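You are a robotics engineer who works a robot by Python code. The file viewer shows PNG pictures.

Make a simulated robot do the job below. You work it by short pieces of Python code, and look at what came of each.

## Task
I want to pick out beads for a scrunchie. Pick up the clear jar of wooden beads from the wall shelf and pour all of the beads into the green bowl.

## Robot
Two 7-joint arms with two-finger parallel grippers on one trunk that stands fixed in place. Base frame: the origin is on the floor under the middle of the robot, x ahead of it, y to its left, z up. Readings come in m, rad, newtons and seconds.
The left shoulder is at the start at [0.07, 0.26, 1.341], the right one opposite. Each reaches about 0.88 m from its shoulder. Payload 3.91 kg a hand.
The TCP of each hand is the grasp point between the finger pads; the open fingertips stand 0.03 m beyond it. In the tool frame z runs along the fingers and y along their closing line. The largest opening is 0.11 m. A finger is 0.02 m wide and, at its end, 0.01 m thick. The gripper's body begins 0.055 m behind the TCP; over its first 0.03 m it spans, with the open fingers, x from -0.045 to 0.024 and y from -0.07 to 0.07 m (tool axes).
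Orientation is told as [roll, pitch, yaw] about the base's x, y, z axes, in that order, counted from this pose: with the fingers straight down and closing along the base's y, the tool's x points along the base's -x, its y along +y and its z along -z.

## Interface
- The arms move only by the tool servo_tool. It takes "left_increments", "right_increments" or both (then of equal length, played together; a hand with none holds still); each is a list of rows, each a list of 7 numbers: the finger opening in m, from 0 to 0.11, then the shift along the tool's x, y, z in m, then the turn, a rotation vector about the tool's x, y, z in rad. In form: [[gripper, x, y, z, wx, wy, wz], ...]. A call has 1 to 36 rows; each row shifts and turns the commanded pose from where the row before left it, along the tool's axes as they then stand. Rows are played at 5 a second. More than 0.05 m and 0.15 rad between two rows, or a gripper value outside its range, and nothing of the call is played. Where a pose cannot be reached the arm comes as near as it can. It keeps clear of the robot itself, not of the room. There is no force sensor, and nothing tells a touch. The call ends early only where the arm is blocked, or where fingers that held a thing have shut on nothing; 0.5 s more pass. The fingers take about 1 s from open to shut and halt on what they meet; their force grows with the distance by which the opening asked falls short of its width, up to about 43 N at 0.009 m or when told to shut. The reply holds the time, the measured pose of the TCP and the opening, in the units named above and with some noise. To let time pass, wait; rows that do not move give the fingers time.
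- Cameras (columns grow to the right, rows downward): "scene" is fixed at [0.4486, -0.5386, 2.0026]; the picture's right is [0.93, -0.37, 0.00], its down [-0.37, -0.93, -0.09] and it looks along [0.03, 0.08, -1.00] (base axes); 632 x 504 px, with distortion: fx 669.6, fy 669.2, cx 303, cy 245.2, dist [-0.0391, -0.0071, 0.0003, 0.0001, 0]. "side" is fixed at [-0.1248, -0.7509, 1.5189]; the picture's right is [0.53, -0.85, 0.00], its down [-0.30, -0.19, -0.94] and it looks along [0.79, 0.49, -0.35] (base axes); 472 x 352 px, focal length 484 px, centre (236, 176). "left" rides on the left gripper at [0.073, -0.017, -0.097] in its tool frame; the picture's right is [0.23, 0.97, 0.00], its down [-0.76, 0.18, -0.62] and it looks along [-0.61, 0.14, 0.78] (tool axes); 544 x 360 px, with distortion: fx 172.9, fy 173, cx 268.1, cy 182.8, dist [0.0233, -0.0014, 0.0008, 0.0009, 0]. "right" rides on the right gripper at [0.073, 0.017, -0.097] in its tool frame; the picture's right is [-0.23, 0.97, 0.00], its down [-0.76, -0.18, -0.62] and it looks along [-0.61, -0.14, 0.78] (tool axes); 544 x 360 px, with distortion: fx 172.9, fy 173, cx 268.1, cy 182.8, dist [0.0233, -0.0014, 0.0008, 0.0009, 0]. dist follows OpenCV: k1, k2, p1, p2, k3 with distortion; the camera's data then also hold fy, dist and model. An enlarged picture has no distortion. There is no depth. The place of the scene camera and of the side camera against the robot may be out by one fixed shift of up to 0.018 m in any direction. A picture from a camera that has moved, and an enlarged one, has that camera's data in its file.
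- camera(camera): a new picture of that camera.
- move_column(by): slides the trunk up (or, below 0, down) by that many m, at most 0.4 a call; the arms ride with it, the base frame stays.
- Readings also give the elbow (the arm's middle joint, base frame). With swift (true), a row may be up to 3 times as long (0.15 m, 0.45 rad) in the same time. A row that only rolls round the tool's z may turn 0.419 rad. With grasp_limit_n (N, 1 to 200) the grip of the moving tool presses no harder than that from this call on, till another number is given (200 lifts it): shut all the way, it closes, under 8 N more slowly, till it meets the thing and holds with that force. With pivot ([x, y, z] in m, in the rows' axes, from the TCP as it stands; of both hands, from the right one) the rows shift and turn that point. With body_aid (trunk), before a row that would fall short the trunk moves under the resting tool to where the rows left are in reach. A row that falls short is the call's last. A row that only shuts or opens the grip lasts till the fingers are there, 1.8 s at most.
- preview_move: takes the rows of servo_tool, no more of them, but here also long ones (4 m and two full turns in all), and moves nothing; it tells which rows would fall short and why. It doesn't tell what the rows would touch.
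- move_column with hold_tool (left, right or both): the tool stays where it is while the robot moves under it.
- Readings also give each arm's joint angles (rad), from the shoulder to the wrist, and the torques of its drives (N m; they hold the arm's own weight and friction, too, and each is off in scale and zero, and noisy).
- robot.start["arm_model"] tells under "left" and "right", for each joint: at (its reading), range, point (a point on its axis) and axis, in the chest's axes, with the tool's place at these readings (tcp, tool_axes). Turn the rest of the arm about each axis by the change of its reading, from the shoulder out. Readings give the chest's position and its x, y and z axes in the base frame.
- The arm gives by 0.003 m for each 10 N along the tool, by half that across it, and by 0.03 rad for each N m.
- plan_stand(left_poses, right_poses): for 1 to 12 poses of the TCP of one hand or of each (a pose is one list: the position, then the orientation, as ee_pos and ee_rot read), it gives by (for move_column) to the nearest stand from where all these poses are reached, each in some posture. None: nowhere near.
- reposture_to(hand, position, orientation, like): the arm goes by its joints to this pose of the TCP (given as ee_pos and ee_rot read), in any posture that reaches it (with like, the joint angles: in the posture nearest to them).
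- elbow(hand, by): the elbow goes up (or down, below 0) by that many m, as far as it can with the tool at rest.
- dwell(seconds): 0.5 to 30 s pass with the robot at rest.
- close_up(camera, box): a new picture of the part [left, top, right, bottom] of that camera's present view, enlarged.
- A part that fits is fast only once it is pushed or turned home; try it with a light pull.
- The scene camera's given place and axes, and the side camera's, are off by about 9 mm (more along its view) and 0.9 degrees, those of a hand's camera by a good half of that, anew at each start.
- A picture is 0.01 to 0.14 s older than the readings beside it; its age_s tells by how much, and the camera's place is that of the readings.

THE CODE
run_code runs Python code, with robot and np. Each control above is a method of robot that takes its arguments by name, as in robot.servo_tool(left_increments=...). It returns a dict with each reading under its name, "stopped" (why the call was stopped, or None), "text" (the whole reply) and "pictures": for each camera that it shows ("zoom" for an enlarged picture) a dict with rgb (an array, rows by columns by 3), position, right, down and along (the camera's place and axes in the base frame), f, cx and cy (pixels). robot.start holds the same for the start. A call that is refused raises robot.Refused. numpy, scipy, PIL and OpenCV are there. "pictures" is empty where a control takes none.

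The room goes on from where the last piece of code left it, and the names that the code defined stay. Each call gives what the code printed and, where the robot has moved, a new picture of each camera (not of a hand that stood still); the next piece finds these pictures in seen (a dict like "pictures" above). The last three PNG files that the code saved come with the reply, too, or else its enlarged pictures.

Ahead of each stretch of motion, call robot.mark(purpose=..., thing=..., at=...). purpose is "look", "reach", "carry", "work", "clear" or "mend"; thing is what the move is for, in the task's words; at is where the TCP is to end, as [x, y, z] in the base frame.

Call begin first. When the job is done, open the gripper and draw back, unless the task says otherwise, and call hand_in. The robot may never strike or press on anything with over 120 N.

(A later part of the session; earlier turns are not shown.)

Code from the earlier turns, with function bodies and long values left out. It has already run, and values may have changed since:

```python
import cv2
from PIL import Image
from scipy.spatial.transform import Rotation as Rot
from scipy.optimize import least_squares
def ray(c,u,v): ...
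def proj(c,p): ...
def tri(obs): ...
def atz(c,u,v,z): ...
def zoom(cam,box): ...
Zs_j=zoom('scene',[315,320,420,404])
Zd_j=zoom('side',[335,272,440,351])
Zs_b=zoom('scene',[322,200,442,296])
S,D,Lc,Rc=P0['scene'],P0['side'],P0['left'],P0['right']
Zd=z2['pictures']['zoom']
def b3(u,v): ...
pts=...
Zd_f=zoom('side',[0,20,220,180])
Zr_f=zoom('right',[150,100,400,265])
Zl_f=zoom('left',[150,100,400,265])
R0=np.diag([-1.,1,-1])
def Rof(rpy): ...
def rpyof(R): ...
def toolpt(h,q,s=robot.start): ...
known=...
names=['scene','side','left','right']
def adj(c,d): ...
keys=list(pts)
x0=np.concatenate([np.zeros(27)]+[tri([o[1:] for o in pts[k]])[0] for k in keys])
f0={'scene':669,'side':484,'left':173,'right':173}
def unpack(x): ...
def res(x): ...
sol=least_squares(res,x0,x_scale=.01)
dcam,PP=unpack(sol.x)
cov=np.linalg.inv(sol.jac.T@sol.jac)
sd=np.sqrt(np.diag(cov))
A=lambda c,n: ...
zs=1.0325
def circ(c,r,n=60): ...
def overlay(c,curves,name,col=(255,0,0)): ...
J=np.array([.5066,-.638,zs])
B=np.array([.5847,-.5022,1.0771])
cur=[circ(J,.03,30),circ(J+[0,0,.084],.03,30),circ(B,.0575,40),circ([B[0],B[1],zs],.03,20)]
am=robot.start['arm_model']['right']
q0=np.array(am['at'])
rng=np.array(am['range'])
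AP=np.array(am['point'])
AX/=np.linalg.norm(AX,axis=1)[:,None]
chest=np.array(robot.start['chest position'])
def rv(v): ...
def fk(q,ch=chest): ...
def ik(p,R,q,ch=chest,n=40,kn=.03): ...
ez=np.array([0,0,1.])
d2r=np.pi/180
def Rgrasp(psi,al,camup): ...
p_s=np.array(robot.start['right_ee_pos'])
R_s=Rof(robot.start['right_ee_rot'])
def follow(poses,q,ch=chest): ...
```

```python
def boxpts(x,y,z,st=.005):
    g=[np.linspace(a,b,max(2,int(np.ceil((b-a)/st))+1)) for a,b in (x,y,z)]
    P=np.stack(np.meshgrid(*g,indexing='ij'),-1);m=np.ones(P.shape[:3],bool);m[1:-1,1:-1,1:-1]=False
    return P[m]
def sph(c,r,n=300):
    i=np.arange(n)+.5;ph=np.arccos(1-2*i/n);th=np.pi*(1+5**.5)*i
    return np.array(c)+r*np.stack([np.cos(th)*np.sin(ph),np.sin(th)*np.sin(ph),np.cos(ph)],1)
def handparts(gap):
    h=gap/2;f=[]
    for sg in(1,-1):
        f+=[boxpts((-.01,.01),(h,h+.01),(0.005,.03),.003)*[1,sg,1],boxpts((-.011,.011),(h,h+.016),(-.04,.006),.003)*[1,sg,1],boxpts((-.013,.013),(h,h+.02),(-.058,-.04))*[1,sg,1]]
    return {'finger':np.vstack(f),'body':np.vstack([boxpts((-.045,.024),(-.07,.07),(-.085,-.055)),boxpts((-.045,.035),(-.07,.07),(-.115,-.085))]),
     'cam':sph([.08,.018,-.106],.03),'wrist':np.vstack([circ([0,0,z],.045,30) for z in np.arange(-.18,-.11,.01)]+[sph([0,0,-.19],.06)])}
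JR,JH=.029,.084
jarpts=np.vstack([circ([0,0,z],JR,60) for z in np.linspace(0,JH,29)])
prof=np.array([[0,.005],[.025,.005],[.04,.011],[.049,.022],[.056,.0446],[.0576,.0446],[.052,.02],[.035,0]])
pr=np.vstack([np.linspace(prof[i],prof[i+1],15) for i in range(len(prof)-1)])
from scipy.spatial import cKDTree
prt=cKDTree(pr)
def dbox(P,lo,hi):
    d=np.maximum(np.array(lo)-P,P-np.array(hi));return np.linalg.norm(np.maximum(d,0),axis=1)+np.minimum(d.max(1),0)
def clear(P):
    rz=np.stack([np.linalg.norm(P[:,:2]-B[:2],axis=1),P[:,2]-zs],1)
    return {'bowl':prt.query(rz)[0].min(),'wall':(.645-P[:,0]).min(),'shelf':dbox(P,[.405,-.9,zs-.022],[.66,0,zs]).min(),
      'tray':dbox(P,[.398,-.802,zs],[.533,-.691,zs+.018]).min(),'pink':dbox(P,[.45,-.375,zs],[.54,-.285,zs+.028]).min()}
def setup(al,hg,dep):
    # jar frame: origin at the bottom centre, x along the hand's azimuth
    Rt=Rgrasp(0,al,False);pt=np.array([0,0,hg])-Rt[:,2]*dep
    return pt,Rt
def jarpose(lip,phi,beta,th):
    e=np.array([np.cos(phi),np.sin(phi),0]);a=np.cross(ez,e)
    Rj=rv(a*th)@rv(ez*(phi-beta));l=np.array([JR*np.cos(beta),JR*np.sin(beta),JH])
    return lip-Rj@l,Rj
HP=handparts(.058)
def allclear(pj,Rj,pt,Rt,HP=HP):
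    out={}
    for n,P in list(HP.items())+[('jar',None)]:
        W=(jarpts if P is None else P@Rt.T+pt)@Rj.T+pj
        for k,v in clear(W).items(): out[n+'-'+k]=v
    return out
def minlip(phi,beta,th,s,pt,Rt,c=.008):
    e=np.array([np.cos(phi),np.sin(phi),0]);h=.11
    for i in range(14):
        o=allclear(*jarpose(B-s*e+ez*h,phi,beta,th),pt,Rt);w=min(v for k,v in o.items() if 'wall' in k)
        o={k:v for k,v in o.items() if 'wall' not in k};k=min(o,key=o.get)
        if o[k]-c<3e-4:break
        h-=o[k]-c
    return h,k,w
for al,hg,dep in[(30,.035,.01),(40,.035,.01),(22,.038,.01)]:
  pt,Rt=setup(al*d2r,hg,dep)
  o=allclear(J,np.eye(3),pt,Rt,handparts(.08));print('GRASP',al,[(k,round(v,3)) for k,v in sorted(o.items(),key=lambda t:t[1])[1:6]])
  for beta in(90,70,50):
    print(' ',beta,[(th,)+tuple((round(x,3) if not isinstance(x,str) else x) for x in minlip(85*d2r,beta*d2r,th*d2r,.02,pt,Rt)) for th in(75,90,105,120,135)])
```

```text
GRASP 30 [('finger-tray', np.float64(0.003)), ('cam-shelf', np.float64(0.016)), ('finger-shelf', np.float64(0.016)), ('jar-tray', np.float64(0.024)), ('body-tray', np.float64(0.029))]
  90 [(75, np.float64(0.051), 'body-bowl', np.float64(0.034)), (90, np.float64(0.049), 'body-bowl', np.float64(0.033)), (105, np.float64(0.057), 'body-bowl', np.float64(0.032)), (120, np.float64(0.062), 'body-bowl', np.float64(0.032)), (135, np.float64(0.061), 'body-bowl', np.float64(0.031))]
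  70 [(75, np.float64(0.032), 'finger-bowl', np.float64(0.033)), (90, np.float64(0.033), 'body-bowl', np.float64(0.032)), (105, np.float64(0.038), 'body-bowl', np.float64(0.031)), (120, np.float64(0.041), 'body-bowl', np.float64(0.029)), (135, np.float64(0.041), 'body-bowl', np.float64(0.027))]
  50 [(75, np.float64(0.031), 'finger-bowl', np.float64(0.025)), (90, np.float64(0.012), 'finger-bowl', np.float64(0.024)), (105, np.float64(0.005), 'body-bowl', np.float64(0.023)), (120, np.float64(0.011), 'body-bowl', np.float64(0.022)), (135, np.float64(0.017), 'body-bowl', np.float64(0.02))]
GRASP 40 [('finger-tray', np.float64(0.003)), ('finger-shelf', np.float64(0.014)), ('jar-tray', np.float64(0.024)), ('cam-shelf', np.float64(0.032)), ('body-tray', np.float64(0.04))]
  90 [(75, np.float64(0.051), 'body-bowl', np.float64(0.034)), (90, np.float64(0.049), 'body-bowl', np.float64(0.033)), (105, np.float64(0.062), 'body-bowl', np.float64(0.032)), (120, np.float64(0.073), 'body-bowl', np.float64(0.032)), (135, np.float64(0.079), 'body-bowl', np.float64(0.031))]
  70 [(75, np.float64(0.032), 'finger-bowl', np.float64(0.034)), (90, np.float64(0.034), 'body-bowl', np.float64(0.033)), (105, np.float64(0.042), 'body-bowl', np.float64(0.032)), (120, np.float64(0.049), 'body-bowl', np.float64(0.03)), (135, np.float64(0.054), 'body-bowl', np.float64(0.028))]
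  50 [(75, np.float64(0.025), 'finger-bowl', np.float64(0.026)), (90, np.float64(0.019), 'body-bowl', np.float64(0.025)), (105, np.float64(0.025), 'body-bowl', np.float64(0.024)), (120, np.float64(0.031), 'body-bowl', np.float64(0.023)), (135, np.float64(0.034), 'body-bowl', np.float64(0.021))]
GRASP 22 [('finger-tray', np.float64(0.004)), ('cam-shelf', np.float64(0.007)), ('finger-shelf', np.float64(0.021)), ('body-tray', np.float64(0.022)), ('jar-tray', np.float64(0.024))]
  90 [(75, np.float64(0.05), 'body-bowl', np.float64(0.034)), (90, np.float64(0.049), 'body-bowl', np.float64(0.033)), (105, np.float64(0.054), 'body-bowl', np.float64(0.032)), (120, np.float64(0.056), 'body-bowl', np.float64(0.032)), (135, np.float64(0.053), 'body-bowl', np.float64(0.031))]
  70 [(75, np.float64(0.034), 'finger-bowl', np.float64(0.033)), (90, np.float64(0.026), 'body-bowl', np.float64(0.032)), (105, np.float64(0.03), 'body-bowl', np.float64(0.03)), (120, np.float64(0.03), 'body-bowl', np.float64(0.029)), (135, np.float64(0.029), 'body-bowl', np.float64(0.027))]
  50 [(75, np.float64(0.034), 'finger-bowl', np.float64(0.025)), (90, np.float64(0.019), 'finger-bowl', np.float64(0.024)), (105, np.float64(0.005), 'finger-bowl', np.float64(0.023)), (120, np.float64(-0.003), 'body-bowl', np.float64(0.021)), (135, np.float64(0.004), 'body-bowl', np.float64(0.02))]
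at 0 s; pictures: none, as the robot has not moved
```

```python
def toolpose(pj,Rj,pt,Rt): return pj+Rj@pt,Rj@Rt
def interp(a,b,n):
    w=Rot.from_matrix(b[1]@a[1].T).as_rotvec()
    return [(a[0]+(b[0]-a[0])*t,rv(w*t)@a[1]) for t in np.linspace(0,1,n+1)[1:]]
for al,hg,dep in[(25,.042,.013),(18,.046,.016)]:
  pt,Rt=setup(al*d2r,hg,dep)
  Rj0=rv(ez*-10*d2r)
  o=allclear(J,Rj0,pt,Rt,handparts(.082));print('GRASP',al,[(k,float(round(v,3))) for k,v in sorted(o.items(),key=lambda t:t[1])[1:6]])
  G=toolpose(J,Rj0,pt,Rt);qg=follow(interp((p_s,R_s),G,20),q0)[0][-1]
  for beta in(60,50,40):
   for phi in(45,60,80):
    ths=(75,90,105,120,130);r=[minlip(phi*d2r,beta*d2r,th*d2r,.02,pt,Rt) for th in ths]
    e=np.array([np.cos(phi*d2r),np.sin(phi*d2r),0])
    ks=[G]+[toolpose(*jarpose(B-.02*e+ez*x[0],phi*d2r,beta*d2r,th*d2r),pt,Rt) for th,x in zip(ths,r)]
    poses=sum([interp(ks[i],ks[i+1],12 if i==0 else 3) for i in range(len(ks)-1)],[])
    Q,E=follow(poses,qg)
    print(' ',beta,phi,np.array([x[0] for x in r]),'wall',round(min(x[2] for x in r),3),'E',E.max().round(3),Q[-1].round(2),fk(Q[-1])[2][3])
```

```text
GRASP 25 [('finger-tray', 0.008), ('cam-shelf', 0.011), ('jar-tray', 0.024), ('finger-shelf', 0.026), ('body-tray', 0.031)]
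  60 45 [0.033 0.022 0.01  0.016 0.02 ] wall 0.01 E 0.265 [ 1.84  0.07 -2.55  1.59 -1.45 -0.16  2.03] [ 0.443 -0.268  1.415]
  60 60 [0.033 0.022 0.01  0.016 0.02 ] wall 0.026 E 0.264 [ 1.88  0.13 -2.55  1.81 -1.45 -0.43  2.17] [ 0.438 -0.292  1.43 ]
  60 80 [0.033 0.022 0.01  0.016 0.02 ] wall 0.027 E 0.0 [ 0.99  1.04 -1.15  1.93 -1.15 -1.81  0.31] [ 0.257 -0.573  1.234]
  50 45 [0.031 0.021 0.009 0.001 0.007] wall 0.001 E 0.229 [ 1.8   0.11 -2.55  1.41 -1.45 -0.09  1.81] [ 0.444 -0.284  1.402]
  50 60 [0.031 0.021 0.009 0.001 0.007] wall 0.014 E 0.21 [ 1.85  0.19 -2.55  1.66 -1.45 -0.37  1.93] [ 0.438 -0.314  1.419]
  50 80 [0.031 0.021 0.009 0.001 0.007] wall 0.024 E 0.208 [ 1.88  0.32 -2.55  1.88 -1.45 -0.79  1.99] [ 0.426 -0.362  1.428]
  40 45 [ 0.029  0.018  0.005 -0.004 -0.004] wall -0.015 E 0.208 [ 1.76  0.13 -2.55  1.23 -1.45  0.01  1.59] [ 0.446 -0.291  1.388]
  40 60 [ 0.029  0.018  0.005 -0.004 -0.004] wall 0.003 E 0.173 [ 1.82  0.22 -2.55  1.51 -1.45 -0.26  1.7 ] [ 0.438 -0.324  1.409]
  40 80 [ 0.029  0.018  0.005 -0.004 -0.004] wall 0.022 E 0.149 [ 1.87  0.35 -2.55  1.76 -1.45 -0.67  1.73] [ 0.423 -0.374  1.421]
GRASP 18 [('cam-shelf', 0.005), ('finger-tray', 0.014), ('jar-tray', 0.024), ('body-tray', 0.027), ('finger-shelf', 0.032)]
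  60 45 [ 0.03   0.021  0.012  0.003 -0.001] wall 0.015 E 0.22 [ 1.82  0.14 -2.55  1.62 -1.45 -0.28  2.05] [ 0.442 -0.295  1.408]
  60 60 [ 0.03   0.021  0.012  0.003 -0.001] wall 0.033 E 0.224 [ 1.85  0.21 -2.55  1.83 -1.45 -0.57  2.15] [ 0.436 -0.322  1.42 ]
  60 80 [ 0.03   0.021  0.012  0.003 -0.001] wall 0.029 E 0.0 [ 1.44  1.12 -1.86  1.99 -0.66 -1.63  0.18] [ 0.261 -0.587  1.306]
  50 45 [ 0.028  0.019  0.011  0.001 -0.005] wall 0.004 E 0.178 [ 1.82  0.18 -2.55  1.49 -1.45 -0.18  1.84] [ 0.441 -0.311  1.408]
  50 60 [ 0.028  0.019  0.011  0.001 -0.005] wall 0.019 E 0.163 [ 1.86  0.27 -2.55  1.71 -1.45 -0.47  1.9 ] [ 0.432 -0.345  1.421]
  50 80 [ 0.028  0.019  0.011  0.001 -0.005] wall 0.026 E 0.139 [ 1.88  0.45 -2.55  1.9  -1.45 -0.92  1.84] [ 0.41  -0.409  1.422]
  40 45 [ 0.025  0.017  0.008 -0.001 -0.007] wall -0.01 E 0.156 [ 1.81  0.2  -2.55  1.34 -1.45 -0.05  1.63] [ 0.44  -0.317  1.405]
  40 60 [ 0.025  0.017  0.008 -0.001 -0.007] wall 0.006 E 0.124 [ 1.86  0.29 -2.55  1.59 -1.45 -0.33  1.68] [ 0.43  -0.353  1.422]
  40 80 [ 0.025  0.017  0.008 -0.001 -0.007] wall 0.024 E 0.088 [ 1.9   0.46 -2.55  1.81 -1.45 -0.74  1.61] [ 0.407 -0.412  1.428]
at 0 s; pictures: none, as the robot has not moved
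```

```python
def selfmotion(p,R,q,ch=chest,n=40,st=.08):
    global rng
    old=rng;rng=old+np.array([-2,2]);out=[]
    try:
        for sg in(1,-1):
            qq=ik(p,R,q,ch,kn=0)[0];nprev=None;o=[]
            for i in range(n):
                pp,RR,ps,ax=fk(qq,ch);Jm=np.r_[np.cross(ax,pp-ps).T,ax.T*.3];nv=np.linalg.svd(Jm)[2][-1]
                nv=nv*sg*np.sign(nv[2]) if nprev is None else nv*np.sign(nv@nprev)
                nprev=nv;o.append((qq.copy(),ps[3],np.minimum(qq-old[:,0],old[:,1]-qq).min()))
                qq=ik(p,R,qq+st*nv,ch,kn=0)[0]
            out=o[::-1] if sg==1 else out+o
    finally: rng=old
    return out
for al,hg,dep in[(25,.044,.014)]:
  pt,Rt=setup(al*d2r,hg,dep)
  Rj0=rv(ez*-0*d2r)
  o=allclear(J,Rj0,pt,Rt,handparts(.082));print('GRASP',al,[(k,float(round(v,3))) for k,v in sorted(o.items(),key=lambda t:t[1])[1:6]])
  G=toolpose(J,Rj0,pt,Rt);qg=follow(interp((p_s,R_s),G,20),q0)[0][-1]
  for beta in(65,58,50):
   for phi in(85,95,110):
    ths=(50,75,90,105,120,130);r=[minlip(phi*d2r,beta*d2r,th*d2r,.02,pt,Rt) for th in ths]
    e=np.array([np.cos(phi*d2r),np.sin(phi*d2r),0])
    ks=[G]+[toolpose(*jarpose(B-.02*e+ez*x[0],phi*d2r,beta*d2r,th*d2r),pt,Rt) for th,x in zip(ths,r)]
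    poses=sum([interp(ks[i],ks[i+1],12 if i==0 else 4) for i in range(len(ks)-1)],[])
    Q,E=follow(poses,qg)
    print(' ',beta,phi,np.array([x[0] for x in r]),'wall',round(min(x[2] for x in r),3),'E',E.max().round(3),Q[-1].round(2),fk(Q[-1])[2][3],'q5',Q[11::4,4].round(2),'q6',Q[11::4,5].round(2))
    if E.max()<.001:
        for i in (11,15,19,23,31):
            sm=selfmotion(*poses[i],Q[i]);ok=[x for x in sm if x[2]>0];b=max(sm,key=lambda x:x[2])
            print('      ',i,'elbow z',round(min(x[1][2] for x in ok),2),round(max(x[1][2] for x in ok),2),'best',b[0].round(2),b[1],round(b[2],2))
```

```text
GRASP 25 [('finger-tray', 0.01), ('cam-shelf', 0.017), ('jar-tray', 0.024), ('finger-shelf', 0.028), ('body-tray', 0.033)]
  65 85 [0.052 0.032 0.022 0.018 0.025 0.029] wall 0.028 E 0.026 [ 0.38  0.77 -0.66  1.95  1.36 -0.88 -2.37] [ 0.198 -0.511  1.086] q5 [-0.55 -0.57 -0.35  0.77  1.45  1.36] q6 [-0.53 -0.93 -1.16 -1.31 -1.07 -0.88]
  65 95 [0.052 0.032 0.022 0.018 0.025 0.029] wall 0.02 E 0.0 [ 0.66  1.12 -1.26  1.96  1.27 -0.95 -1.8 ] [ 0.196 -0.588  1.195] q5 [-0.5  -0.39 -0.16  0.38  1.03  1.27] q6 [-0.3  -0.7  -0.92 -1.06 -1.05 -0.95]
       11 elbow z 1.11 1.36 best [ 0.33  1.32 -0.24  1.77 -0.71 -0.36  0.56] [ 0.131 -0.625  1.255] 0.74
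       15 elbow z 1.05 1.37 best [ 0.21  1.02  0.1   1.89 -0.81 -0.81 -0.  ] [ 0.141 -0.585  1.157] 0.62
       19 elbow z 1.01 1.36 best [ 0.42  0.2   0.77  1.94 -0.8  -1.16 -1.31] [ 0.24  -0.356  1.014] 0.57
       23 elbow z 0.99 1.35 best [ 1.42  1.34 -2.    1.99  0.43 -1.08 -0.48] [ 0.182 -0.622  1.311] 0.52
       31 elbow z 0.98 1.24 best [ 0.23  0.9  -0.53  1.99  0.94 -0.85 -1.97] [ 0.153 -0.548  1.107] 0.52
  65 110 [0.052 0.032 0.022 0.018 0.025 0.029] wall -0.004 E 0.0 [ 0.63  1.3  -1.22  1.95  0.8  -0.7  -1.32] [ 0.154 -0.618  1.243] q5 [-0.54 -0.32 -0.1   0.22  0.58  0.8 ] q6 [ 0.03 -0.34 -0.54 -0.68 -0.73 -0.7 ]
       11 elbow z 1.14 1.37 best [ 0.97  1.41 -1.05  1.59 -0.54  0.03  0.44] [ 0.15  -0.63   1.305] 0.92
       15 elbow z 1.08 1.36 best [ 0.23  1.15 -0.02  1.76 -0.71 -0.43 -0.12] [ 0.136 -0.606  1.198] 0.75
       19 elbow z 1.04 1.36 best [ 0.18  0.83  0.31  1.83 -0.79 -0.67 -0.63] [ 0.144 -0.545  1.101] 0.68
       23 elbow z 1.01 1.35 best [ 0.27  0.4   0.63  1.89 -0.83 -0.81 -1.32] [ 0.186 -0.425  1.019] 0.62
       31 elbow z 0.99 1.32 best [ 0.92  1.32 -1.59  1.94  0.88 -0.72 -1.28] [ 0.168 -0.619  1.265] 0.57
  58 85 [0.051 0.031 0.022 0.012 0.011 0.017] wall 0.025 E 0.0 [ 1.4   1.1  -1.77  1.97 -0.8  -1.69  0.24] [ 0.265 -0.584  1.301] q5 [-0.72 -0.87 -0.93 -0.78 -0.68 -0.8 ] q6 [-0.41 -0.84 -1.1  -1.36 -1.56 -1.69]
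       11 elbow z 1.14 1.38 best [ 0.76  1.41 -0.74  1.82 -0.76 -0.42  0.79] [ 0.141 -0.631  1.298] 0.69
       15 elbow z 1.11 1.4 best [ 0.95  1.34 -0.96  1.93 -0.88 -0.85  0.63] [ 0.172 -0.623  1.291] 0.59
       19 elbow z 1.03 1.41 best [ 1.11  1.29 -1.19  1.97 -0.91 -1.1   0.55] [ 0.196 -0.615  1.292] 0.55
       23 elbow z 1.1 1.42 best [ 0.39  0.95 -0.6   1.98  0.92 -1.34 -1.61] [ 0.184 -0.557  1.133] 0.53
       31 elbow z 1.22 1.37 best [ 1.67  1.07 -2.21  1.99 -0.35 -1.67  0.03] [ 0.274 -0.581  1.342] 0.34
  58 95 [0.051 0.031 0.022 0.012 0.011 0.017] wall 0.017 E 0.0 [ 0.8   1.07 -1.42  1.94  1.45 -1.1  -1.97] [ 0.223 -0.578  1.199] q5 [-0.68 -0.66 -0.56 -0.12  1.02  1.45] q6 [-0.2  -0.64 -0.9  -1.14 -1.21 -1.1 ]
       11 elbow z 1.15 1.37 best [ 1.07  1.44 -1.12  1.72 -0.66 -0.19  0.64] [ 0.146 -0.632  1.315] 0.8
       15 elbow z 1.1 1.39 best [ 0.55  1.31 -0.48  1.86 -0.79 -0.68  0.3 ] [ 0.153 -0.622  1.259] 0.65
       19 elbow z 1.03 1.39 best [ 0.29  0.96  0.06  1.93 -0.88 -1.03 -0.23] [ 0.161 -0.572  1.143] 0.58
       23 elbow z 1.0 1.38 best [ 0.93  1.33 -1.24  2.   -0.12 -1.14 -0.31] [ 0.171 -0.621  1.278] 0.52
       31 elbow z 0.98 1.2 best [ 0.21  0.67 -0.3   1.99  0.91 -0.9  -2.3 ] [ 0.163 -0.487  1.05 ] 0.53
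  58 110 [0.051 0.031 0.022 0.012 0.011 0.017] wall -0.004 E 0.0 [ 0.68  1.28 -1.25  1.97  0.79 -0.85 -1.39] [ 0.164 -0.614  1.24 ] q5 [-0.74 -0.55 -0.36 -0.03  0.46  0.79] q6 [ 0.1  -0.31 -0.56 -0.76 -0.86 -0.85]
       11 elbow z 1.18 1.38 best [ 1.53  1.39 -1.65  1.53 -0.58  0.15  0.44] [ 0.169 -0.627  1.334] 0.88
       15 elbow z 1.11 1.38 best [ 0.58  1.33 -0.52  1.73 -0.69 -0.35  0.04] [ 0.15  -0.625  1.268] 0.78
       19 elbow z 1.06 1.37 best [ 0.25  1.07  0.02  1.83 -0.77 -0.66 -0.38] [ 0.145 -0.593  1.174] 0.68
       23 elbow z 1.02 1.36 best [ 0.27  0.49  0.52  1.9  -0.84 -0.93 -1.23] [ 0.184 -0.452  1.033] 0.61
       31 elbow z 0.99 1.33 best [ 1.16  1.29 -1.87  1.96  0.91 -0.88 -1.3 ] [ 0.189 -0.616  1.279] 0.55
  50 85 [ 0.049  0.03   0.021  0.01  -0.     0.006] wall 0.023 E 0.208 [ 1.88  0.35 -2.55  1.91 -1.45 -0.9   1.99] [ 0.422 -0.375  1.426] q5 [-0.9  -1.11 -1.28 -1.45 -1.45 -1.45] q6 [-0.28 -0.73 -0.99 -1.15 -1.03 -0.9 ]
  50 95 [ 0.049  0.03   0.021  0.01  -0.     0.006] wall 0.014 E 0.0 [ 1.85  1.04 -2.55  2.    0.06 -1.53 -0.26] [ 0.277 -0.577  1.373] q5 [-0.89 -0.92 -0.93 -0.84  0.05  0.06] q6 [-0.1  -0.57 -0.86 -1.15 -1.39 -1.53]
       11 elbow z 1.19 1.39 best [ 1.69  1.4  -1.78  1.63 -0.71 -0.04  0.63] [ 0.166 -0.628  1.346] 0.75
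       15 elbow z 1.17 1.4 best [ 1.72  1.36 -1.83  1.82 -0.76 -0.51  0.5 ] [ 0.18  -0.624  1.349] 0.69
       19 elbow z 1.12 1.41 best [ 1.43  1.32 -1.52  1.9  -0.85 -0.82  0.39] [ 0.194 -0.619  1.325] 0.61
       23 elbow z 1.04 1.42 best [ 0.66  1.17 -0.61  1.96 -0.86 -1.19 -0.05] [ 0.19  -0.602  1.227] 0.56
       31 elbow z 1.29 1.37 best [ 1.63  1.08 -2.07  1.98 -0.78 -1.54  0.27] [ 0.273 -0.582  1.338] 0.47
  50 110 [ 0.049  0.03   0.021  0.01  -0.     0.006] wall -0.004 E 0.0 [ 0.8   1.25 -1.37  1.98  0.79 -1.02 -1.45] [ 0.181 -0.61   1.241] q5 [-0.97 -0.79 -0.65 -0.38  0.26  0.79] q6 [ 0.15 -0.29 -0.57 -0.83 -1.01 -1.02]
       11 elbow z 1.22 1.4 best [ 1.69  1.32 -1.8   1.42 -0.72  0.26  0.37] [ 0.193 -0.62   1.349] 0.75
       15 elbow z 1.16 1.39 best [ 1.61  1.37 -1.72  1.7  -0.66 -0.25  0.18] [ 0.175 -0.625  1.34 ] 0.81
       19 elbow z 1.1 1.39 best [ 0.7   1.31 -0.64  1.82 -0.77 -0.6  -0.1 ] [ 0.165 -0.621  1.268] 0.7
       23 elbow z 1.03 1.38 best [ 0.27  0.81  0.2   1.91 -0.83 -0.98 -0.83] [ 0.167 -0.54   1.102] 0.61
       31 elbow z 0.99 1.33 best [ 1.28  1.25 -1.99  1.97  0.88 -1.06 -1.32] [ 0.207 -0.61   1.286] 0.54
at 0 s; pictures: none, as the robot has not moved
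```

```python
def rows_from(start,poses,g):
    rows=[];p,R=start
    gs=np.broadcast_to(g,(len(poses),))
    for (p2,R2),gg in zip(poses,gs):
        rows.append([float(gg)]+[float(x) for x in R.T@(p2-p)]+[float(x) for x in Rot.from_matrix(R.T@R2).as_rotvec()]);p,R=p2,R2
    return rows
for al,hg,dep,beta,phi in[(19,.045,.015,62,92),(19,.045,.015,68,92),(23,.044,.015,60,92)]:
    pt,Rt=setup(al*d2r,hg,dep)
    o=allclear(J,np.eye(3),pt,Rt,handparts(.084));print('GRASP',al,[(k,float(round(v,3))) for k,v in sorted(o.items(),key=lambda t:t[1])[1:6]])
    G=toolpose(J,np.eye(3),pt,Rt);PG=(G[0]-G[1][:,2]*.075,G[1])
    ths=(50,75,90,100,110,120,130,140);r=[minlip(phi*d2r,beta*d2r,th*d2r,.02,pt,Rt) for th in ths]
    e=np.array([np.cos(phi*d2r),np.sin(phi*d2r),0])
    ks=[PG,G,(G[0]+ez*.04,G[1])]+[toolpose(*jarpose(B-.02*e+ez*x[0],phi*d2r,beta*d2r,th*d2r),pt,Rt) for th,x in zip(ths,r)]
    print(np.array([x[0] for x in r]),[x[1] for x in r],'wall',round(min(x[2] for x in r),3))
    pv=robot.preview_move(right_increments=rows_from((p_s,R_s),ks,.08))
    print(pv['text'],list(pv))
    ks=[(p_s,R_s)]+ks
    Q,E=follow(sum([interp(ks[i],ks[i+1],8) for i in range(len(ks)-1)],[]),q0)
    for q in Q[7::8]: print('   ',q.round(2),fk(q)[2][3],fk(q)[2][4])
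```

```text
GRASP 19 [('cam-shelf', 0.01), ('finger-tray', 0.013), ('jar-tray', 0.024), ('body-tray', 0.026), ('finger-shelf', 0.031)]
[0.05  0.031 0.022 0.015 0.009 0.003 0.006 0.012] ['finger-bowl', 'finger-bowl', 'finger-bowl', 'finger-bowl', 'finger-bowl', 'finger-bowl', 'body-bowl', 'body-bowl'] wall 0.024
every row is in reach ['stopped', 'text', 'every row is in reach', 'pictures']
    [ 1.34  1.85 -2.06  1.91  0.36 -0.04  1.42] [-0.01  -0.631  1.344] [ 0.168 -0.641  1.193]
    [ 1.11  1.64 -1.87  1.75  0.43 -0.09  1.51] [ 0.07 -0.64  1.33] [ 0.24  -0.645  1.169]
    [ 1.01  1.7  -1.65  1.81  0.31 -0.1   1.53] [ 0.052 -0.64   1.349] [ 0.24  -0.646  1.209]
    [ 1.11  1.5  -1.3   1.77 -0.4  -0.19  0.67] [ 0.126 -0.635  1.322] [ 0.354 -0.604  1.28 ]
    [ 1.08  1.46 -1.28  1.9  -0.41 -0.59  0.36] [ 0.138 -0.633  1.315] [ 0.357 -0.563  1.273]
    [ 1.03  1.42 -1.28  1.97 -0.32 -0.83  0.11] [ 0.147 -0.63   1.305] [ 0.357 -0.539  1.256]
    [ 0.97  1.4  -1.28  2.   -0.15 -0.97 -0.15] [ 0.154 -0.628  1.294] [ 0.355 -0.524  1.234]
    [ 0.89  1.35 -1.32  2.01  0.22 -1.09 -0.57] [ 0.163 -0.623  1.276] [ 0.349 -0.506  1.197]
    [ 0.82  1.26 -1.4   2.    0.78 -1.12 -1.17] [ 0.181 -0.611  1.245] [ 0.346 -0.478  1.145]
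    [ 0.74  1.14 -1.36  1.97  1.2  -1.07 -1.71] [ 0.199 -0.592  1.208] [ 0.351 -0.444  1.109]
    [ 0.55  1.03 -1.12  1.96  1.33 -0.94 -2.1 ] [ 0.196 -0.571  1.162] [ 0.356 -0.416  1.09 ]
GRASP 19 [('cam-shelf', 0.01), ('finger-tray', 0.013), ('jar-tray', 0.024), ('body-tray', 0.026), ('finger-shelf', 0.031)]
[0.051 0.031 0.022 0.016 0.009 0.011 0.016 0.02 ] ['finger-bowl', 'finger-bowl', 'finger-bowl', 'finger-bowl', 'finger-bowl', 'body-bowl', 'body-bowl', 'body-bowl'] wall 0.027
every row is in reach ['stopped', 'text', 'every row is in reach', 'pictures']
    [ 1.34  1.85 -2.06  1.91  0.36 -0.04  1.42] [-0.01  -0.631  1.344] [ 0.168 -0.641  1.193]
    [ 1.11  1.64 -1.87  1.75  0.43 -0.09  1.51] [ 0.07 -0.64  1.33] [ 0.24  -0.645  1.169]
    [ 1.01  1.7  -1.65  1.81  0.31 -0.1   1.53] [ 0.052 -0.64   1.349] [ 0.24  -0.646  1.209]
    [ 1.08  1.51 -1.35  1.82 -0.24 -0.29  0.68] [ 0.121 -0.636  1.321] [ 0.343 -0.596  1.26 ]
    [ 1.02  1.47 -1.33  1.92 -0.17 -0.64  0.28] [ 0.131 -0.634  1.312] [ 0.344 -0.561  1.246]
    [ 0.95  1.44 -1.32  1.97  0.01 -0.83 -0.05] [ 0.14  -0.631  1.3  ] [ 0.342 -0.54   1.223]
    [ 0.87  1.4  -1.32  1.99  0.24 -0.93 -0.37] [ 0.148 -0.628  1.285] [ 0.339 -0.525  1.197]
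    [ 0.79  1.33 -1.33  1.99  0.57 -0.99 -0.79] [ 0.16  -0.621  1.262] [ 0.336 -0.505  1.162]
    [ 0.72  1.26 -1.32  1.99  0.89 -0.99 -1.22] [ 0.172 -0.611  1.237] [ 0.337 -0.481  1.133]
    [ 0.64  1.18 -1.26  1.98  1.12 -0.93 -1.61] [ 0.181 -0.598  1.208] [ 0.34  -0.458  1.11 ]
    [ 0.51  1.09 -1.11  1.96  1.21 -0.83 -1.93] [ 0.18  -0.584  1.175] [ 0.343 -0.438  1.092]
GRASP 23 [('finger-tray', 0.011), ('cam-shelf', 0.015), ('jar-tray', 0.024), ('finger-shelf', 0.029), ('body-tray', 0.031)]
[0.051 0.031 0.022 0.015 0.008 0.008 0.013 0.019] ['finger-bowl', 'finger-bowl', 'finger-bowl', 'finger-bowl', 'finger-bowl', 'body-bowl', 'body-bowl', 'body-bowl'] wall 0.023
every row is in reach ['stopped', 'text', 'every row is in reach', 'pictures']
    [ 1.25  1.86 -1.91  1.93  0.24 -0.06  1.46] [-0.01  -0.631  1.356] [ 0.177 -0.643  1.216]
    [ 1.09  1.65 -1.78  1.76  0.29 -0.1   1.52] [ 0.066 -0.64   1.336] [ 0.247 -0.646  1.186]
    [ 1.02  1.72 -1.59  1.82  0.17 -0.1   1.55] [ 0.05  -0.639  1.353] [ 0.247 -0.646  1.227]
    [ 1.14  1.47 -1.25  1.77 -0.55 -0.24  0.69] [ 0.136 -0.634  1.321] [ 0.366 -0.597  1.295]
    [ 1.11  1.42 -1.25  1.9  -0.56 -0.67  0.42] [ 0.15  -0.63   1.312] [ 0.369 -0.553  1.285]
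    [ 1.06  1.39 -1.25  1.97 -0.47 -0.92  0.19] [ 0.161 -0.627  1.301] [ 0.37  -0.527  1.266]
    [ 1.    1.36 -1.27  2.   -0.26 -1.08 -0.09] [ 0.167 -0.624  1.29 ] [ 0.366 -0.512  1.24 ]
    [ 0.95  1.31 -1.4   2.01  0.3  -1.19 -0.64] [ 0.176 -0.618  1.272] [ 0.357 -0.494  1.19 ]
    [ 0.94  1.19 -1.57  1.98  1.09 -1.21 -1.41] [ 0.208 -0.6    1.24 ] [ 0.358 -0.457  1.131]
    [ 0.73  1.05 -1.33  1.95  1.44 -1.08 -1.99] [ 0.218 -0.575  1.187] [ 0.367 -0.417  1.1  ]
    [ 0.43  0.9  -0.87  1.94  1.36 -0.87 -2.33] [ 0.195 -0.542  1.118] [ 0.37  -0.389  1.086]
at 0 s; pictures: scene, side
```

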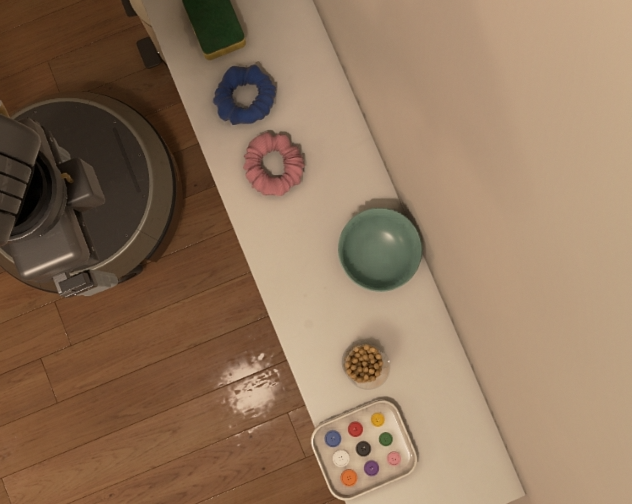

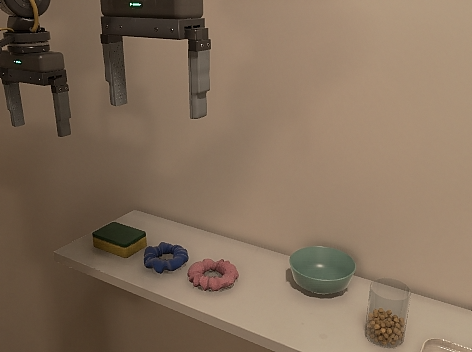

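```python
al,hg,dep=21*d2r,.045,.015
pt,Rt=setup(al,hg,dep)
G=toolpose(J,np.eye(3),pt,Rt);PG=(G[0]-G[1][:,2]*.07,G[1])
def ease(n):
    t=np.linspace(0,1,n+1)[1:];return t*t*(3-2*t)
def bez(P,t):
    P=[np.array(p,float) for p in P]
    while len(P)>1: P=[a+(b-a)*t for a,b in zip(P[:-1],P[1:])]
    return P[0]
def chk(rows):
    r=np.array(rows);print(len(r),'rows, max step',np.linalg.norm(r[:,1:4],axis=1).max().round(4),np.linalg.norm(r[:,4:],axis=1).max().round(3))
def show(r):
    print({k:r[k] for k in ['stopped','clock','right_ee_pos','right_ee_rot','right_finger_gap','right_joint angles','right_joint torques','right_elbow','chest position'] if k in r})
def cur(r): return np.array(r['right_ee_pos']),Rof(r['right_ee_rot'])
w=Rot.from_matrix(PG[1]@R_s.T).as_rotvec()
poses=[(bez([p_s,PG[0]-G[1][:,2]*.09+[0,.04,.04],PG[0]],t),rv(w*t)@R_s) for t in ease(18)]
rows=rows_from((p_s,R_s),poses,.086);chk(rows)
pv=robot.preview_move(right_increments=rows);print(pv['text'])
if 'every row' in pv['text']:
    robot.mark(purpose='reach',thing='clear jar of wooden beads',at=[float(x) for x in G[0]])
    r=robot.servo_tool(right_increments=rows);show(r);print(PG[0],rpyof(PG[1]))
```

```text
18 rows, max step 0.0389 0.1
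every row is in reach
{'stopped': None, 'clock': 4.2, 'right_ee_pos': [0.4282, -0.6376, 1.1083], 'right_ee_rot': [-0.002, -1.203, -0.002], 'right_finger_gap': 0.086, 'right_joint angles': [1.185, 1.834, -1.911, 1.916, 0.347, -0.066, 1.457], 'right_joint torques': [2.76, 7.8, 7.2, -0.02, 1.99, 0.11, -0.03], 'right_elbow': [-0.0002, -0.6319, 1.3589], 'chest position': [0.0005, -0.0006, 1.3407]}
[ 0.427 -0.638  1.108] [ 0.    -1.204  0.   ]
at 4 s; pictures: scene, right, side
```

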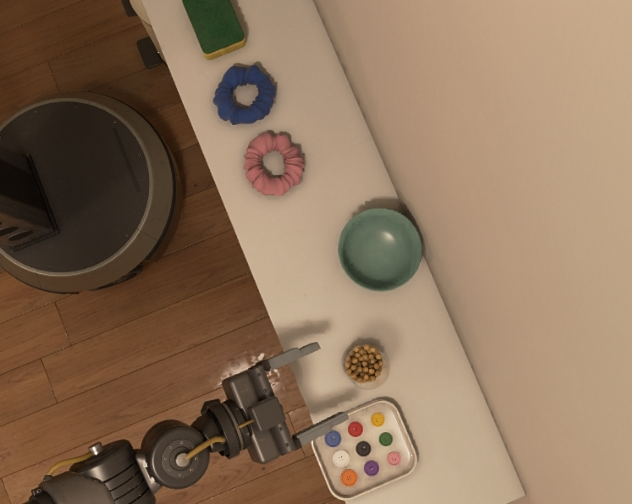

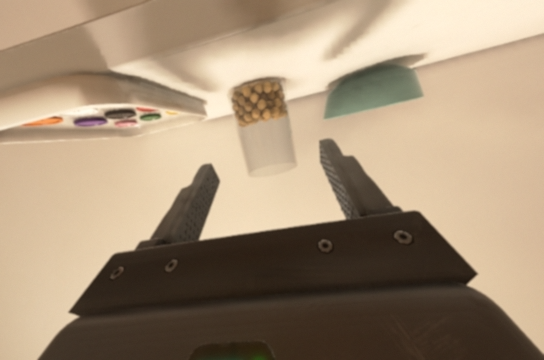

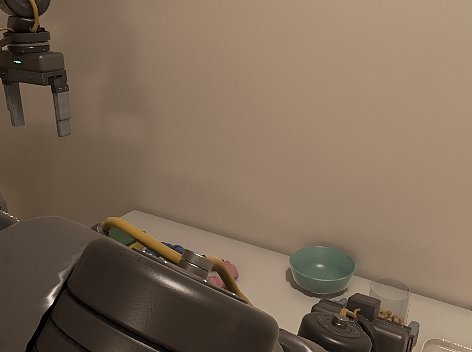

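```python
r1=r
Zr2=zoom('right',[180,30,440,202]);Zs2=zoom('scene',[200,320,410,488])
# the hand camera's correction rides with the tool
def Ah(c,r):
    R=Rof(r['right_ee_rot'])@R_s.T;d=dcam['right'];return adj(c,np.r_[R@d[:3],R@d[3:]])
def tips(r):
    h=r['right_finger_gap']/2
    return np.array([toolpt('right',[x,s*y,.03],r) for x in(.01,-.01) for y in(h,h+.01) for s in(1,-1)])
body=np.array([toolpt('right',[x,y,z],r) for x in(.024,-.045) for y in(.07,-.07) for z in(-.055,-.085)])
cv=[circ(J,JR,30),circ(J+[0,0,JH],JR,30),circ(B,.0576,40),tips(r)]
overlay(Ah(Zr2,r),cv+[np.linspace([.409,-.8,zs],[.406,-.5,zs],100)],'o1.png');overlay(A(Zs2,'scene'),cv+[body,[Zr2['position']]],'o2.png')
for n in('o1','o2'):
    im=Image.open(n+'.png');im.resize((im.width*2,im.height*2),Image.BICUBIC).save(n+'.png')
print(Zr2['position'])
```

```text
[ 0.31  -0.622  1.075]
at 4 s; pictures: o1.png, o2.png
```

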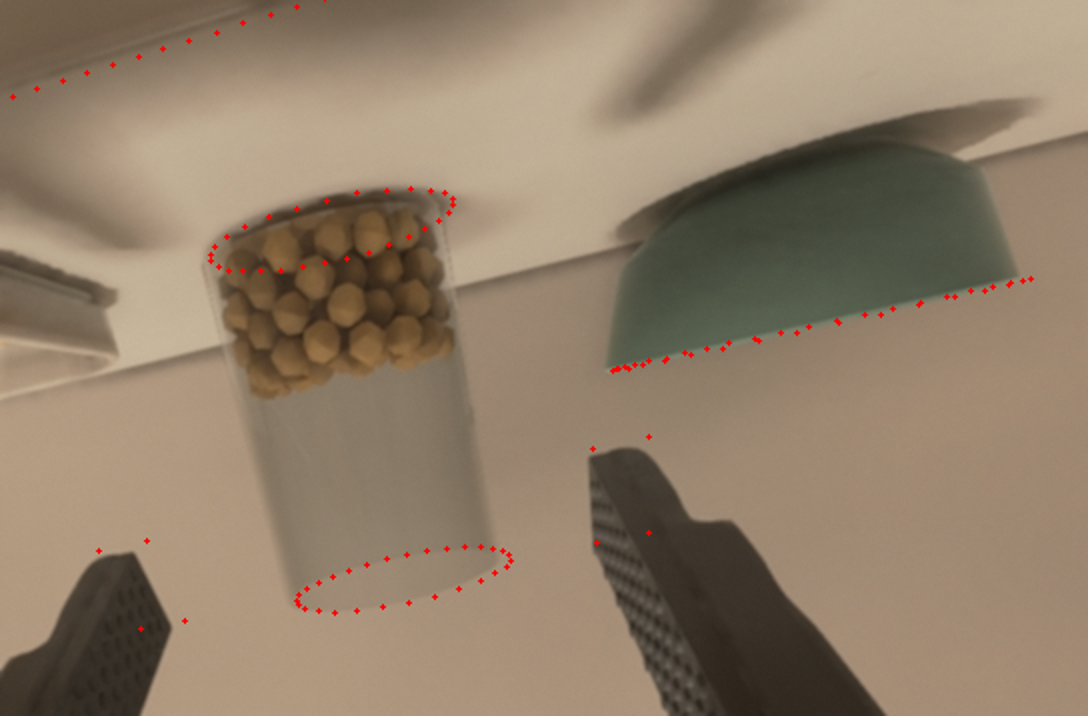

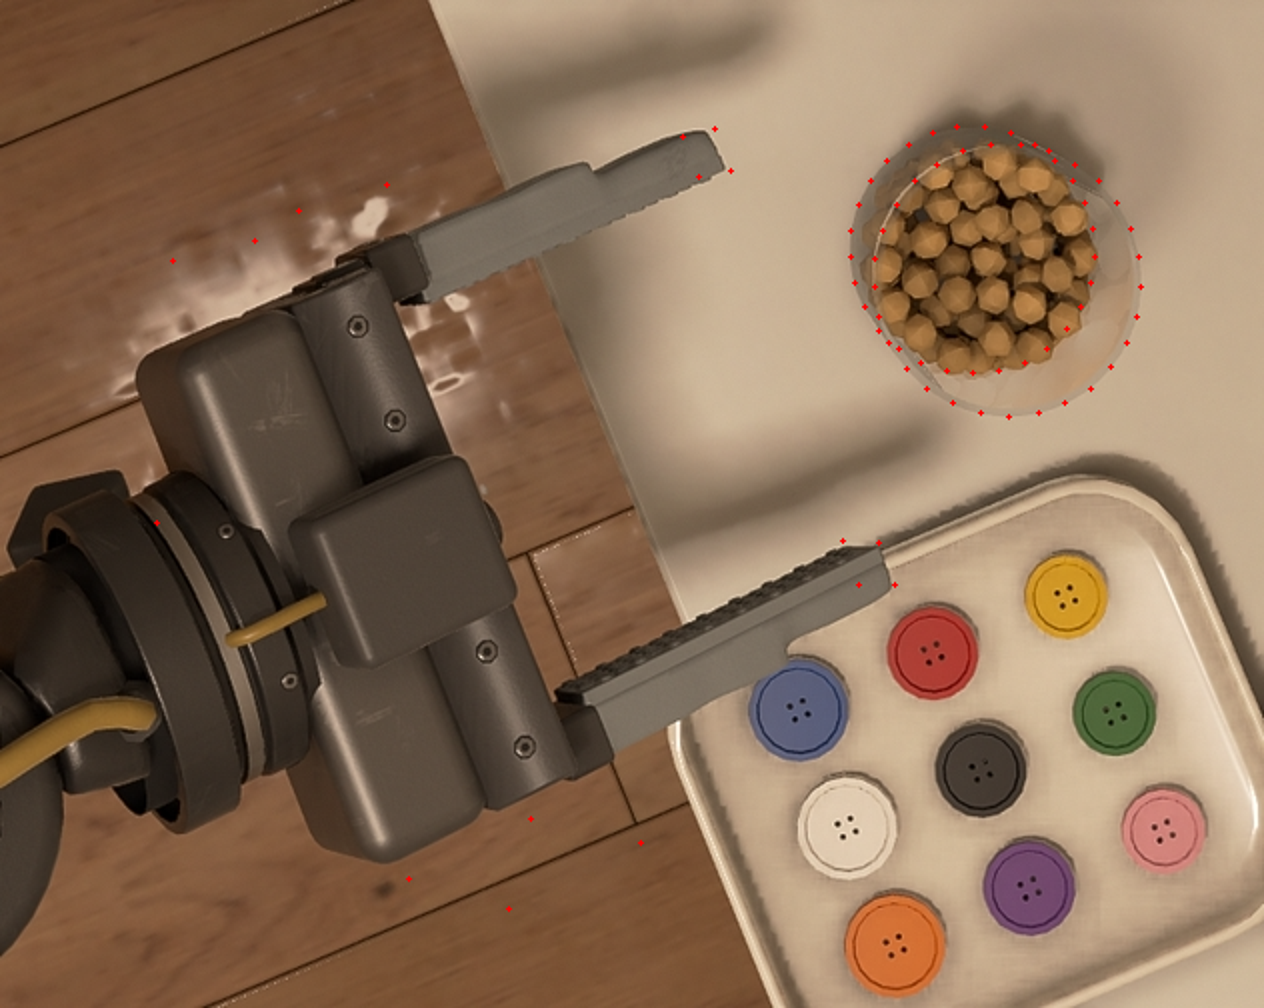

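```python
J=np.array([.5070,-.6385,zs])
G=toolpose(J,np.eye(3),pt,Rt)
poses=[(PG[0]+(G[0]-PG[0])*t,G[1]) for t in ease(7)]
rows=rows_from(PG,poses,[.086,.086,.086,.082,.082,.078,.078])+[[0.,0,0,0,0,0,0]];chk(rows)
robot.mark(purpose='reach',thing='clear jar of wooden beads',at=[float(x) for x in G[0]])
r=robot.servo_tool(right_increments=rows,grasp_limit_n=22);show(r);print(G[0],rpyof(G[1]))
r2=r
```

```text
8 rows, max step 0.015 0.0
{'stopped': None, 'clock': 7.3, 'right_ee_pos': [0.4934, -0.6393, 1.0822], 'right_ee_rot': [0.007, -1.205, -0.011], 'right_finger_gap': 0.0571, 'right_joint angles': [1.18, 1.648, -1.895, 1.752, 0.347, -0.094, 1.515], 'right_joint torques': [5.83, 7.9, 7.36, -0.35, 1.6, -0.03, -0.06], 'right_elbow': [0.0663, -0.6402, 1.3313], 'chest position': [0.0004, -0.0006, 1.3407]}
[ 0.493 -0.638  1.083] [ 0.    -1.204  0.   ]
at 7 s; pictures: scene, right, side
```

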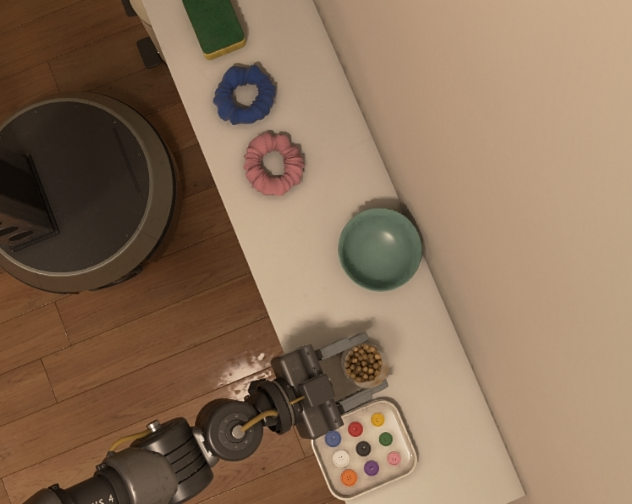

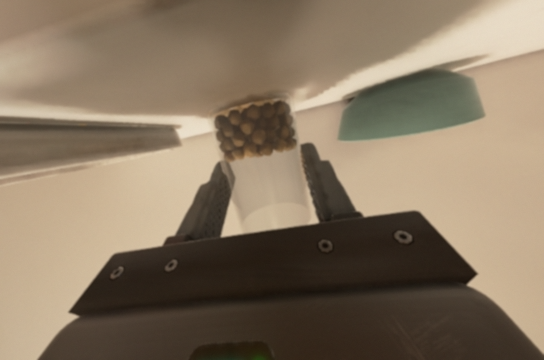

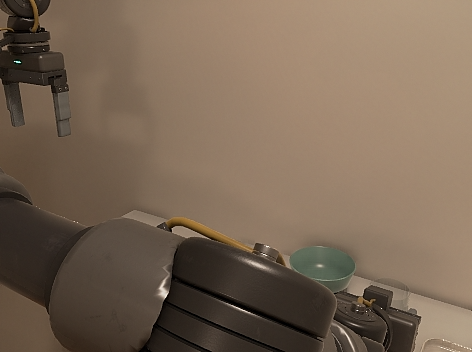

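```python
Zr3=zoom('right',[170,60,490,272]);Zs3=zoom('scene',[290,315,415,415])
cv=[circ(J,JR,30),circ(J+[0,0,JH],JR,30),circ(B,.0576,40),tips(r)]
def ov2(c,cv,n):
    overlay(c,cv,n);im=Image.open(n);im.resize((im.width*2,im.height*2),Image.BICUBIC).save(n)
ov2(Ah(Zr3,r),cv,'o1.png');overlay(A(Zs3,'scene'),cv,'o2.png')
HP=handparts(.057)
HP['body']=np.vstack([boxpts((-.024,.024),(-.064,.064),(-.085,-.055)),boxpts((-.03,.032),(-.066,.066),(-.115,-.08)),boxpts((-.046,-.02),(-.022,.022),(-.1,-.055))])
beta,phi=65*d2r,92*d2r
e=np.array([np.cos(phi),np.sin(phi),0])
for th in (30,45,60,75,85,90,95,100,105,110,120,130,140):
    print(th,[ (round(float(x),4) if not isinstance(x,str) else x) for x in (lambda a:a)(minlip(phi,beta,th*d2r,.02,pt,Rt))])
```

```text
30 [0.0796, 'jar-bowl', 0.0249]
45 [0.052, 'finger-bowl', 0.0249]
60 [0.0432, 'finger-bowl', 0.0251]
75 [0.0312, 'finger-bowl', 0.0255]
85 [0.0248, 'finger-bowl', 0.0258]
90 [0.0218, 'finger-bowl', 0.026]
95 [0.0187, 'finger-bowl', 0.0262]
100 [0.0155, 'finger-bowl', 0.0263]
105 [0.0122, 'finger-bowl', 0.0265]
110 [0.009, 'finger-bowl', 0.0267]
120 [0.0113, 'body-bowl', 0.0271]
130 [0.0166, 'body-bowl', 0.0275]
140 [0.0212, 'body-bowl', 0.0279]
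at 7 s; pictures: o1.png, o2.png
```

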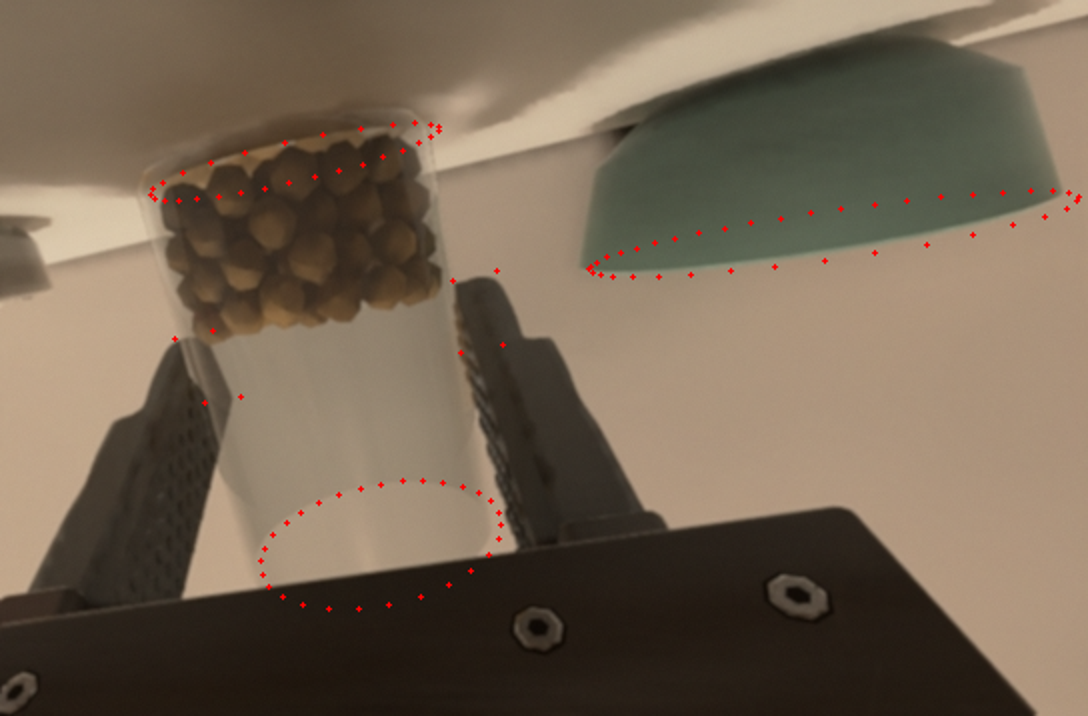

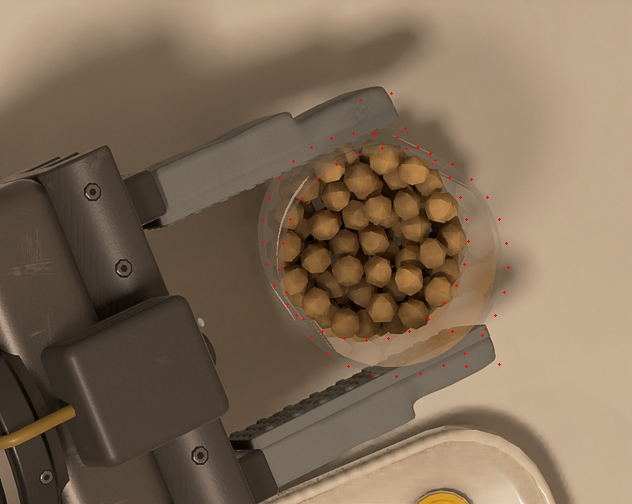

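```python
pt=pt+np.array([.0015,0,0])   # the jar sits 1.5 mm nearer the palm
from scipy.interpolate import PchipInterpolator
hf=PchipInterpolator([45,60,75,90,100,110,120,130,140],[.056,.045,.032,.022,.0158,.0115,.012,.017,.022])
sf=PchipInterpolator([45,60,90,110,130,140],[.022,.020,.017,.018,.019,.018])
Bc=B+np.array([-.001,-.001,0])
def pourpose(th): return toolpose(*jarpose(Bc-float(sf(th))*e+ez*float(hf(th)),phi,beta,th*d2r),pt,Rt)
def jarof(P):
    Rj=P[1]@Rt.T;return P[0]-Rj@pt,Rj
def report(poses,step=1):
    for P in poses[::step]:
        pj,Rj=jarof(P);o=allclear(pj,Rj,pt,Rt,HP)
        print(P[0],round(np.degrees(np.arccos(min(1,Rj[2,2]))),1),[(k,float(round(v,3))) for k,v in sorted(o.items(),key=lambda t:t[1])[:3]])
def ss(t): t=np.clip(t,0,1);return t*t*(3-2*t)
P60=pourpose(60);w=Rot.from_matrix(P60[1]@G[1].T).as_rotvec()
carry=[(bez([G[0],G[0]+ez*.075,P60[0]+[-.02,-.04,.015],P60[0]],t),rv(w*ss((u-.2)/.8))@G[1]) for t,u in zip(ease(20),np.linspace(0,1,21)[1:])]
report(carry)
rows=rows_from(G,carry,0.);chk(rows)
print(robot.preview_move(right_increments=rows_from(G,carry+[pourpose(t) for t in range(65,141,5)],0.))['text'])
report([pourpose(t) for t in range(65,141,10)])
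```

```text
[ 0.493 -0.638  1.084] 0.0 [('jar-shelf', 0.002), ('cam-shelf', 0.013), ('finger-tray', 0.02)]
[ 0.493 -0.638  1.089] 0.0 [('jar-shelf', 0.006), ('cam-shelf', 0.014), ('finger-tray', 0.023)]
[ 0.494 -0.638  1.096] 0.0 [('jar-shelf', 0.013), ('cam-shelf', 0.017), ('jar-tray', 0.024)]
[ 0.495 -0.638  1.104] 0.0 [('jar-shelf', 0.021), ('cam-shelf', 0.021), ('jar-tray', 0.025)]
[ 0.497 -0.636  1.112] 0.7 [('cam-shelf', 0.026), ('jar-tray', 0.028), ('jar-shelf', 0.029)]
[ 0.501 -0.635  1.121] 2.6 [('cam-shelf', 0.031), ('jar-tray', 0.033), ('jar-shelf', 0.036)]
[ 0.505 -0.632  1.128] 5.6 [('cam-shelf', 0.037), ('jar-tray', 0.04), ('jar-shelf', 0.042)]
[ 0.511 -0.629  1.135] 9.5 [('cam-shelf', 0.042), ('jar-tray', 0.047), ('jar-shelf', 0.047)]
[ 0.519 -0.624  1.139] 14.0 [('cam-shelf', 0.047), ('jar-shelf', 0.05), ('finger-bowl', 0.053)]
[ 0.526 -0.619  1.143] 19.1 [('finger-bowl', 0.048), ('cam-shelf', 0.052), ('jar-shelf', 0.052)]
[ 0.535 -0.613  1.144] 24.6 [('finger-bowl', 0.043), ('jar-bowl', 0.051), ('jar-shelf', 0.053)]
[ 0.543 -0.607  1.145] 30.2 [('finger-bowl', 0.038), ('jar-bowl', 0.047), ('jar-shelf', 0.052)]
[ 0.55  -0.601  1.144] 35.8 [('finger-bowl', 0.032), ('jar-bowl', 0.042), ('jar-shelf', 0.052)]
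[ 0.557 -0.594  1.143] 41.2 [('finger-bowl', 0.027), ('jar-bowl', 0.037), ('finger-wall', 0.046)]
[ 0.563 -0.588  1.141] 46.3 [('finger-bowl', 0.022), ('jar-bowl', 0.033), ('finger-wall', 0.039)]
[ 0.567 -0.582  1.139] 50.8 [('finger-bowl', 0.018), ('jar-bowl', 0.029), ('finger-wall', 0.034)]
[ 0.571 -0.577  1.138] 54.6 [('finger-bowl', 0.014), ('jar-bowl', 0.025), ('finger-wall', 0.03)]
[ 0.573 -0.573  1.136] 57.5 [('finger-bowl', 0.012), ('jar-bowl', 0.023), ('finger-wall', 0.027)]
[ 0.574 -0.571  1.135] 59.3 [('finger-bowl', 0.01), ('jar-bowl', 0.021), ('finger-wall', 0.026)]
[ 0.575 -0.57   1.135] 60.0 [('finger-bowl', 0.01), ('jar-bowl', 0.021), ('finger-wall', 0.025)]
20 rows, max step 0.0102 0.106
every row is in reach
[ 0.575 -0.568  1.135] 65.0 [('finger-bowl', 0.01), ('jar-bowl', 0.021), ('finger-wall', 0.025)]
[ 0.574 -0.563  1.134] 75.0 [('finger-bowl', 0.009), ('jar-bowl', 0.021), ('finger-wall', 0.025)]
[ 0.574 -0.557  1.134] 85.0 [('finger-bowl', 0.009), ('jar-bowl', 0.022), ('finger-wall', 0.026)]
[ 0.574 -0.551  1.133] 95.0 [('finger-bowl', 0.008), ('jar-bowl', 0.022), ('body-bowl', 0.025)]
[ 0.574 -0.545  1.132] 105.0 [('finger-bowl', 0.009), ('body-bowl', 0.022), ('jar-bowl', 0.022)]
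[ 0.574 -0.538  1.134] 115.0 [('finger-bowl', 0.014), ('body-bowl', 0.02), ('jar-bowl', 0.026)]
[ 0.573 -0.53   1.138] 125.0 [('finger-bowl', 0.021), ('body-bowl', 0.021), ('finger-wall', 0.027)]
[ 0.573 -0.522  1.145] 135.0 [('body-bowl', 0.02), ('finger-wall', 0.028), ('finger-bowl', 0.029)]
at 7 s; pictures: scene, side
```

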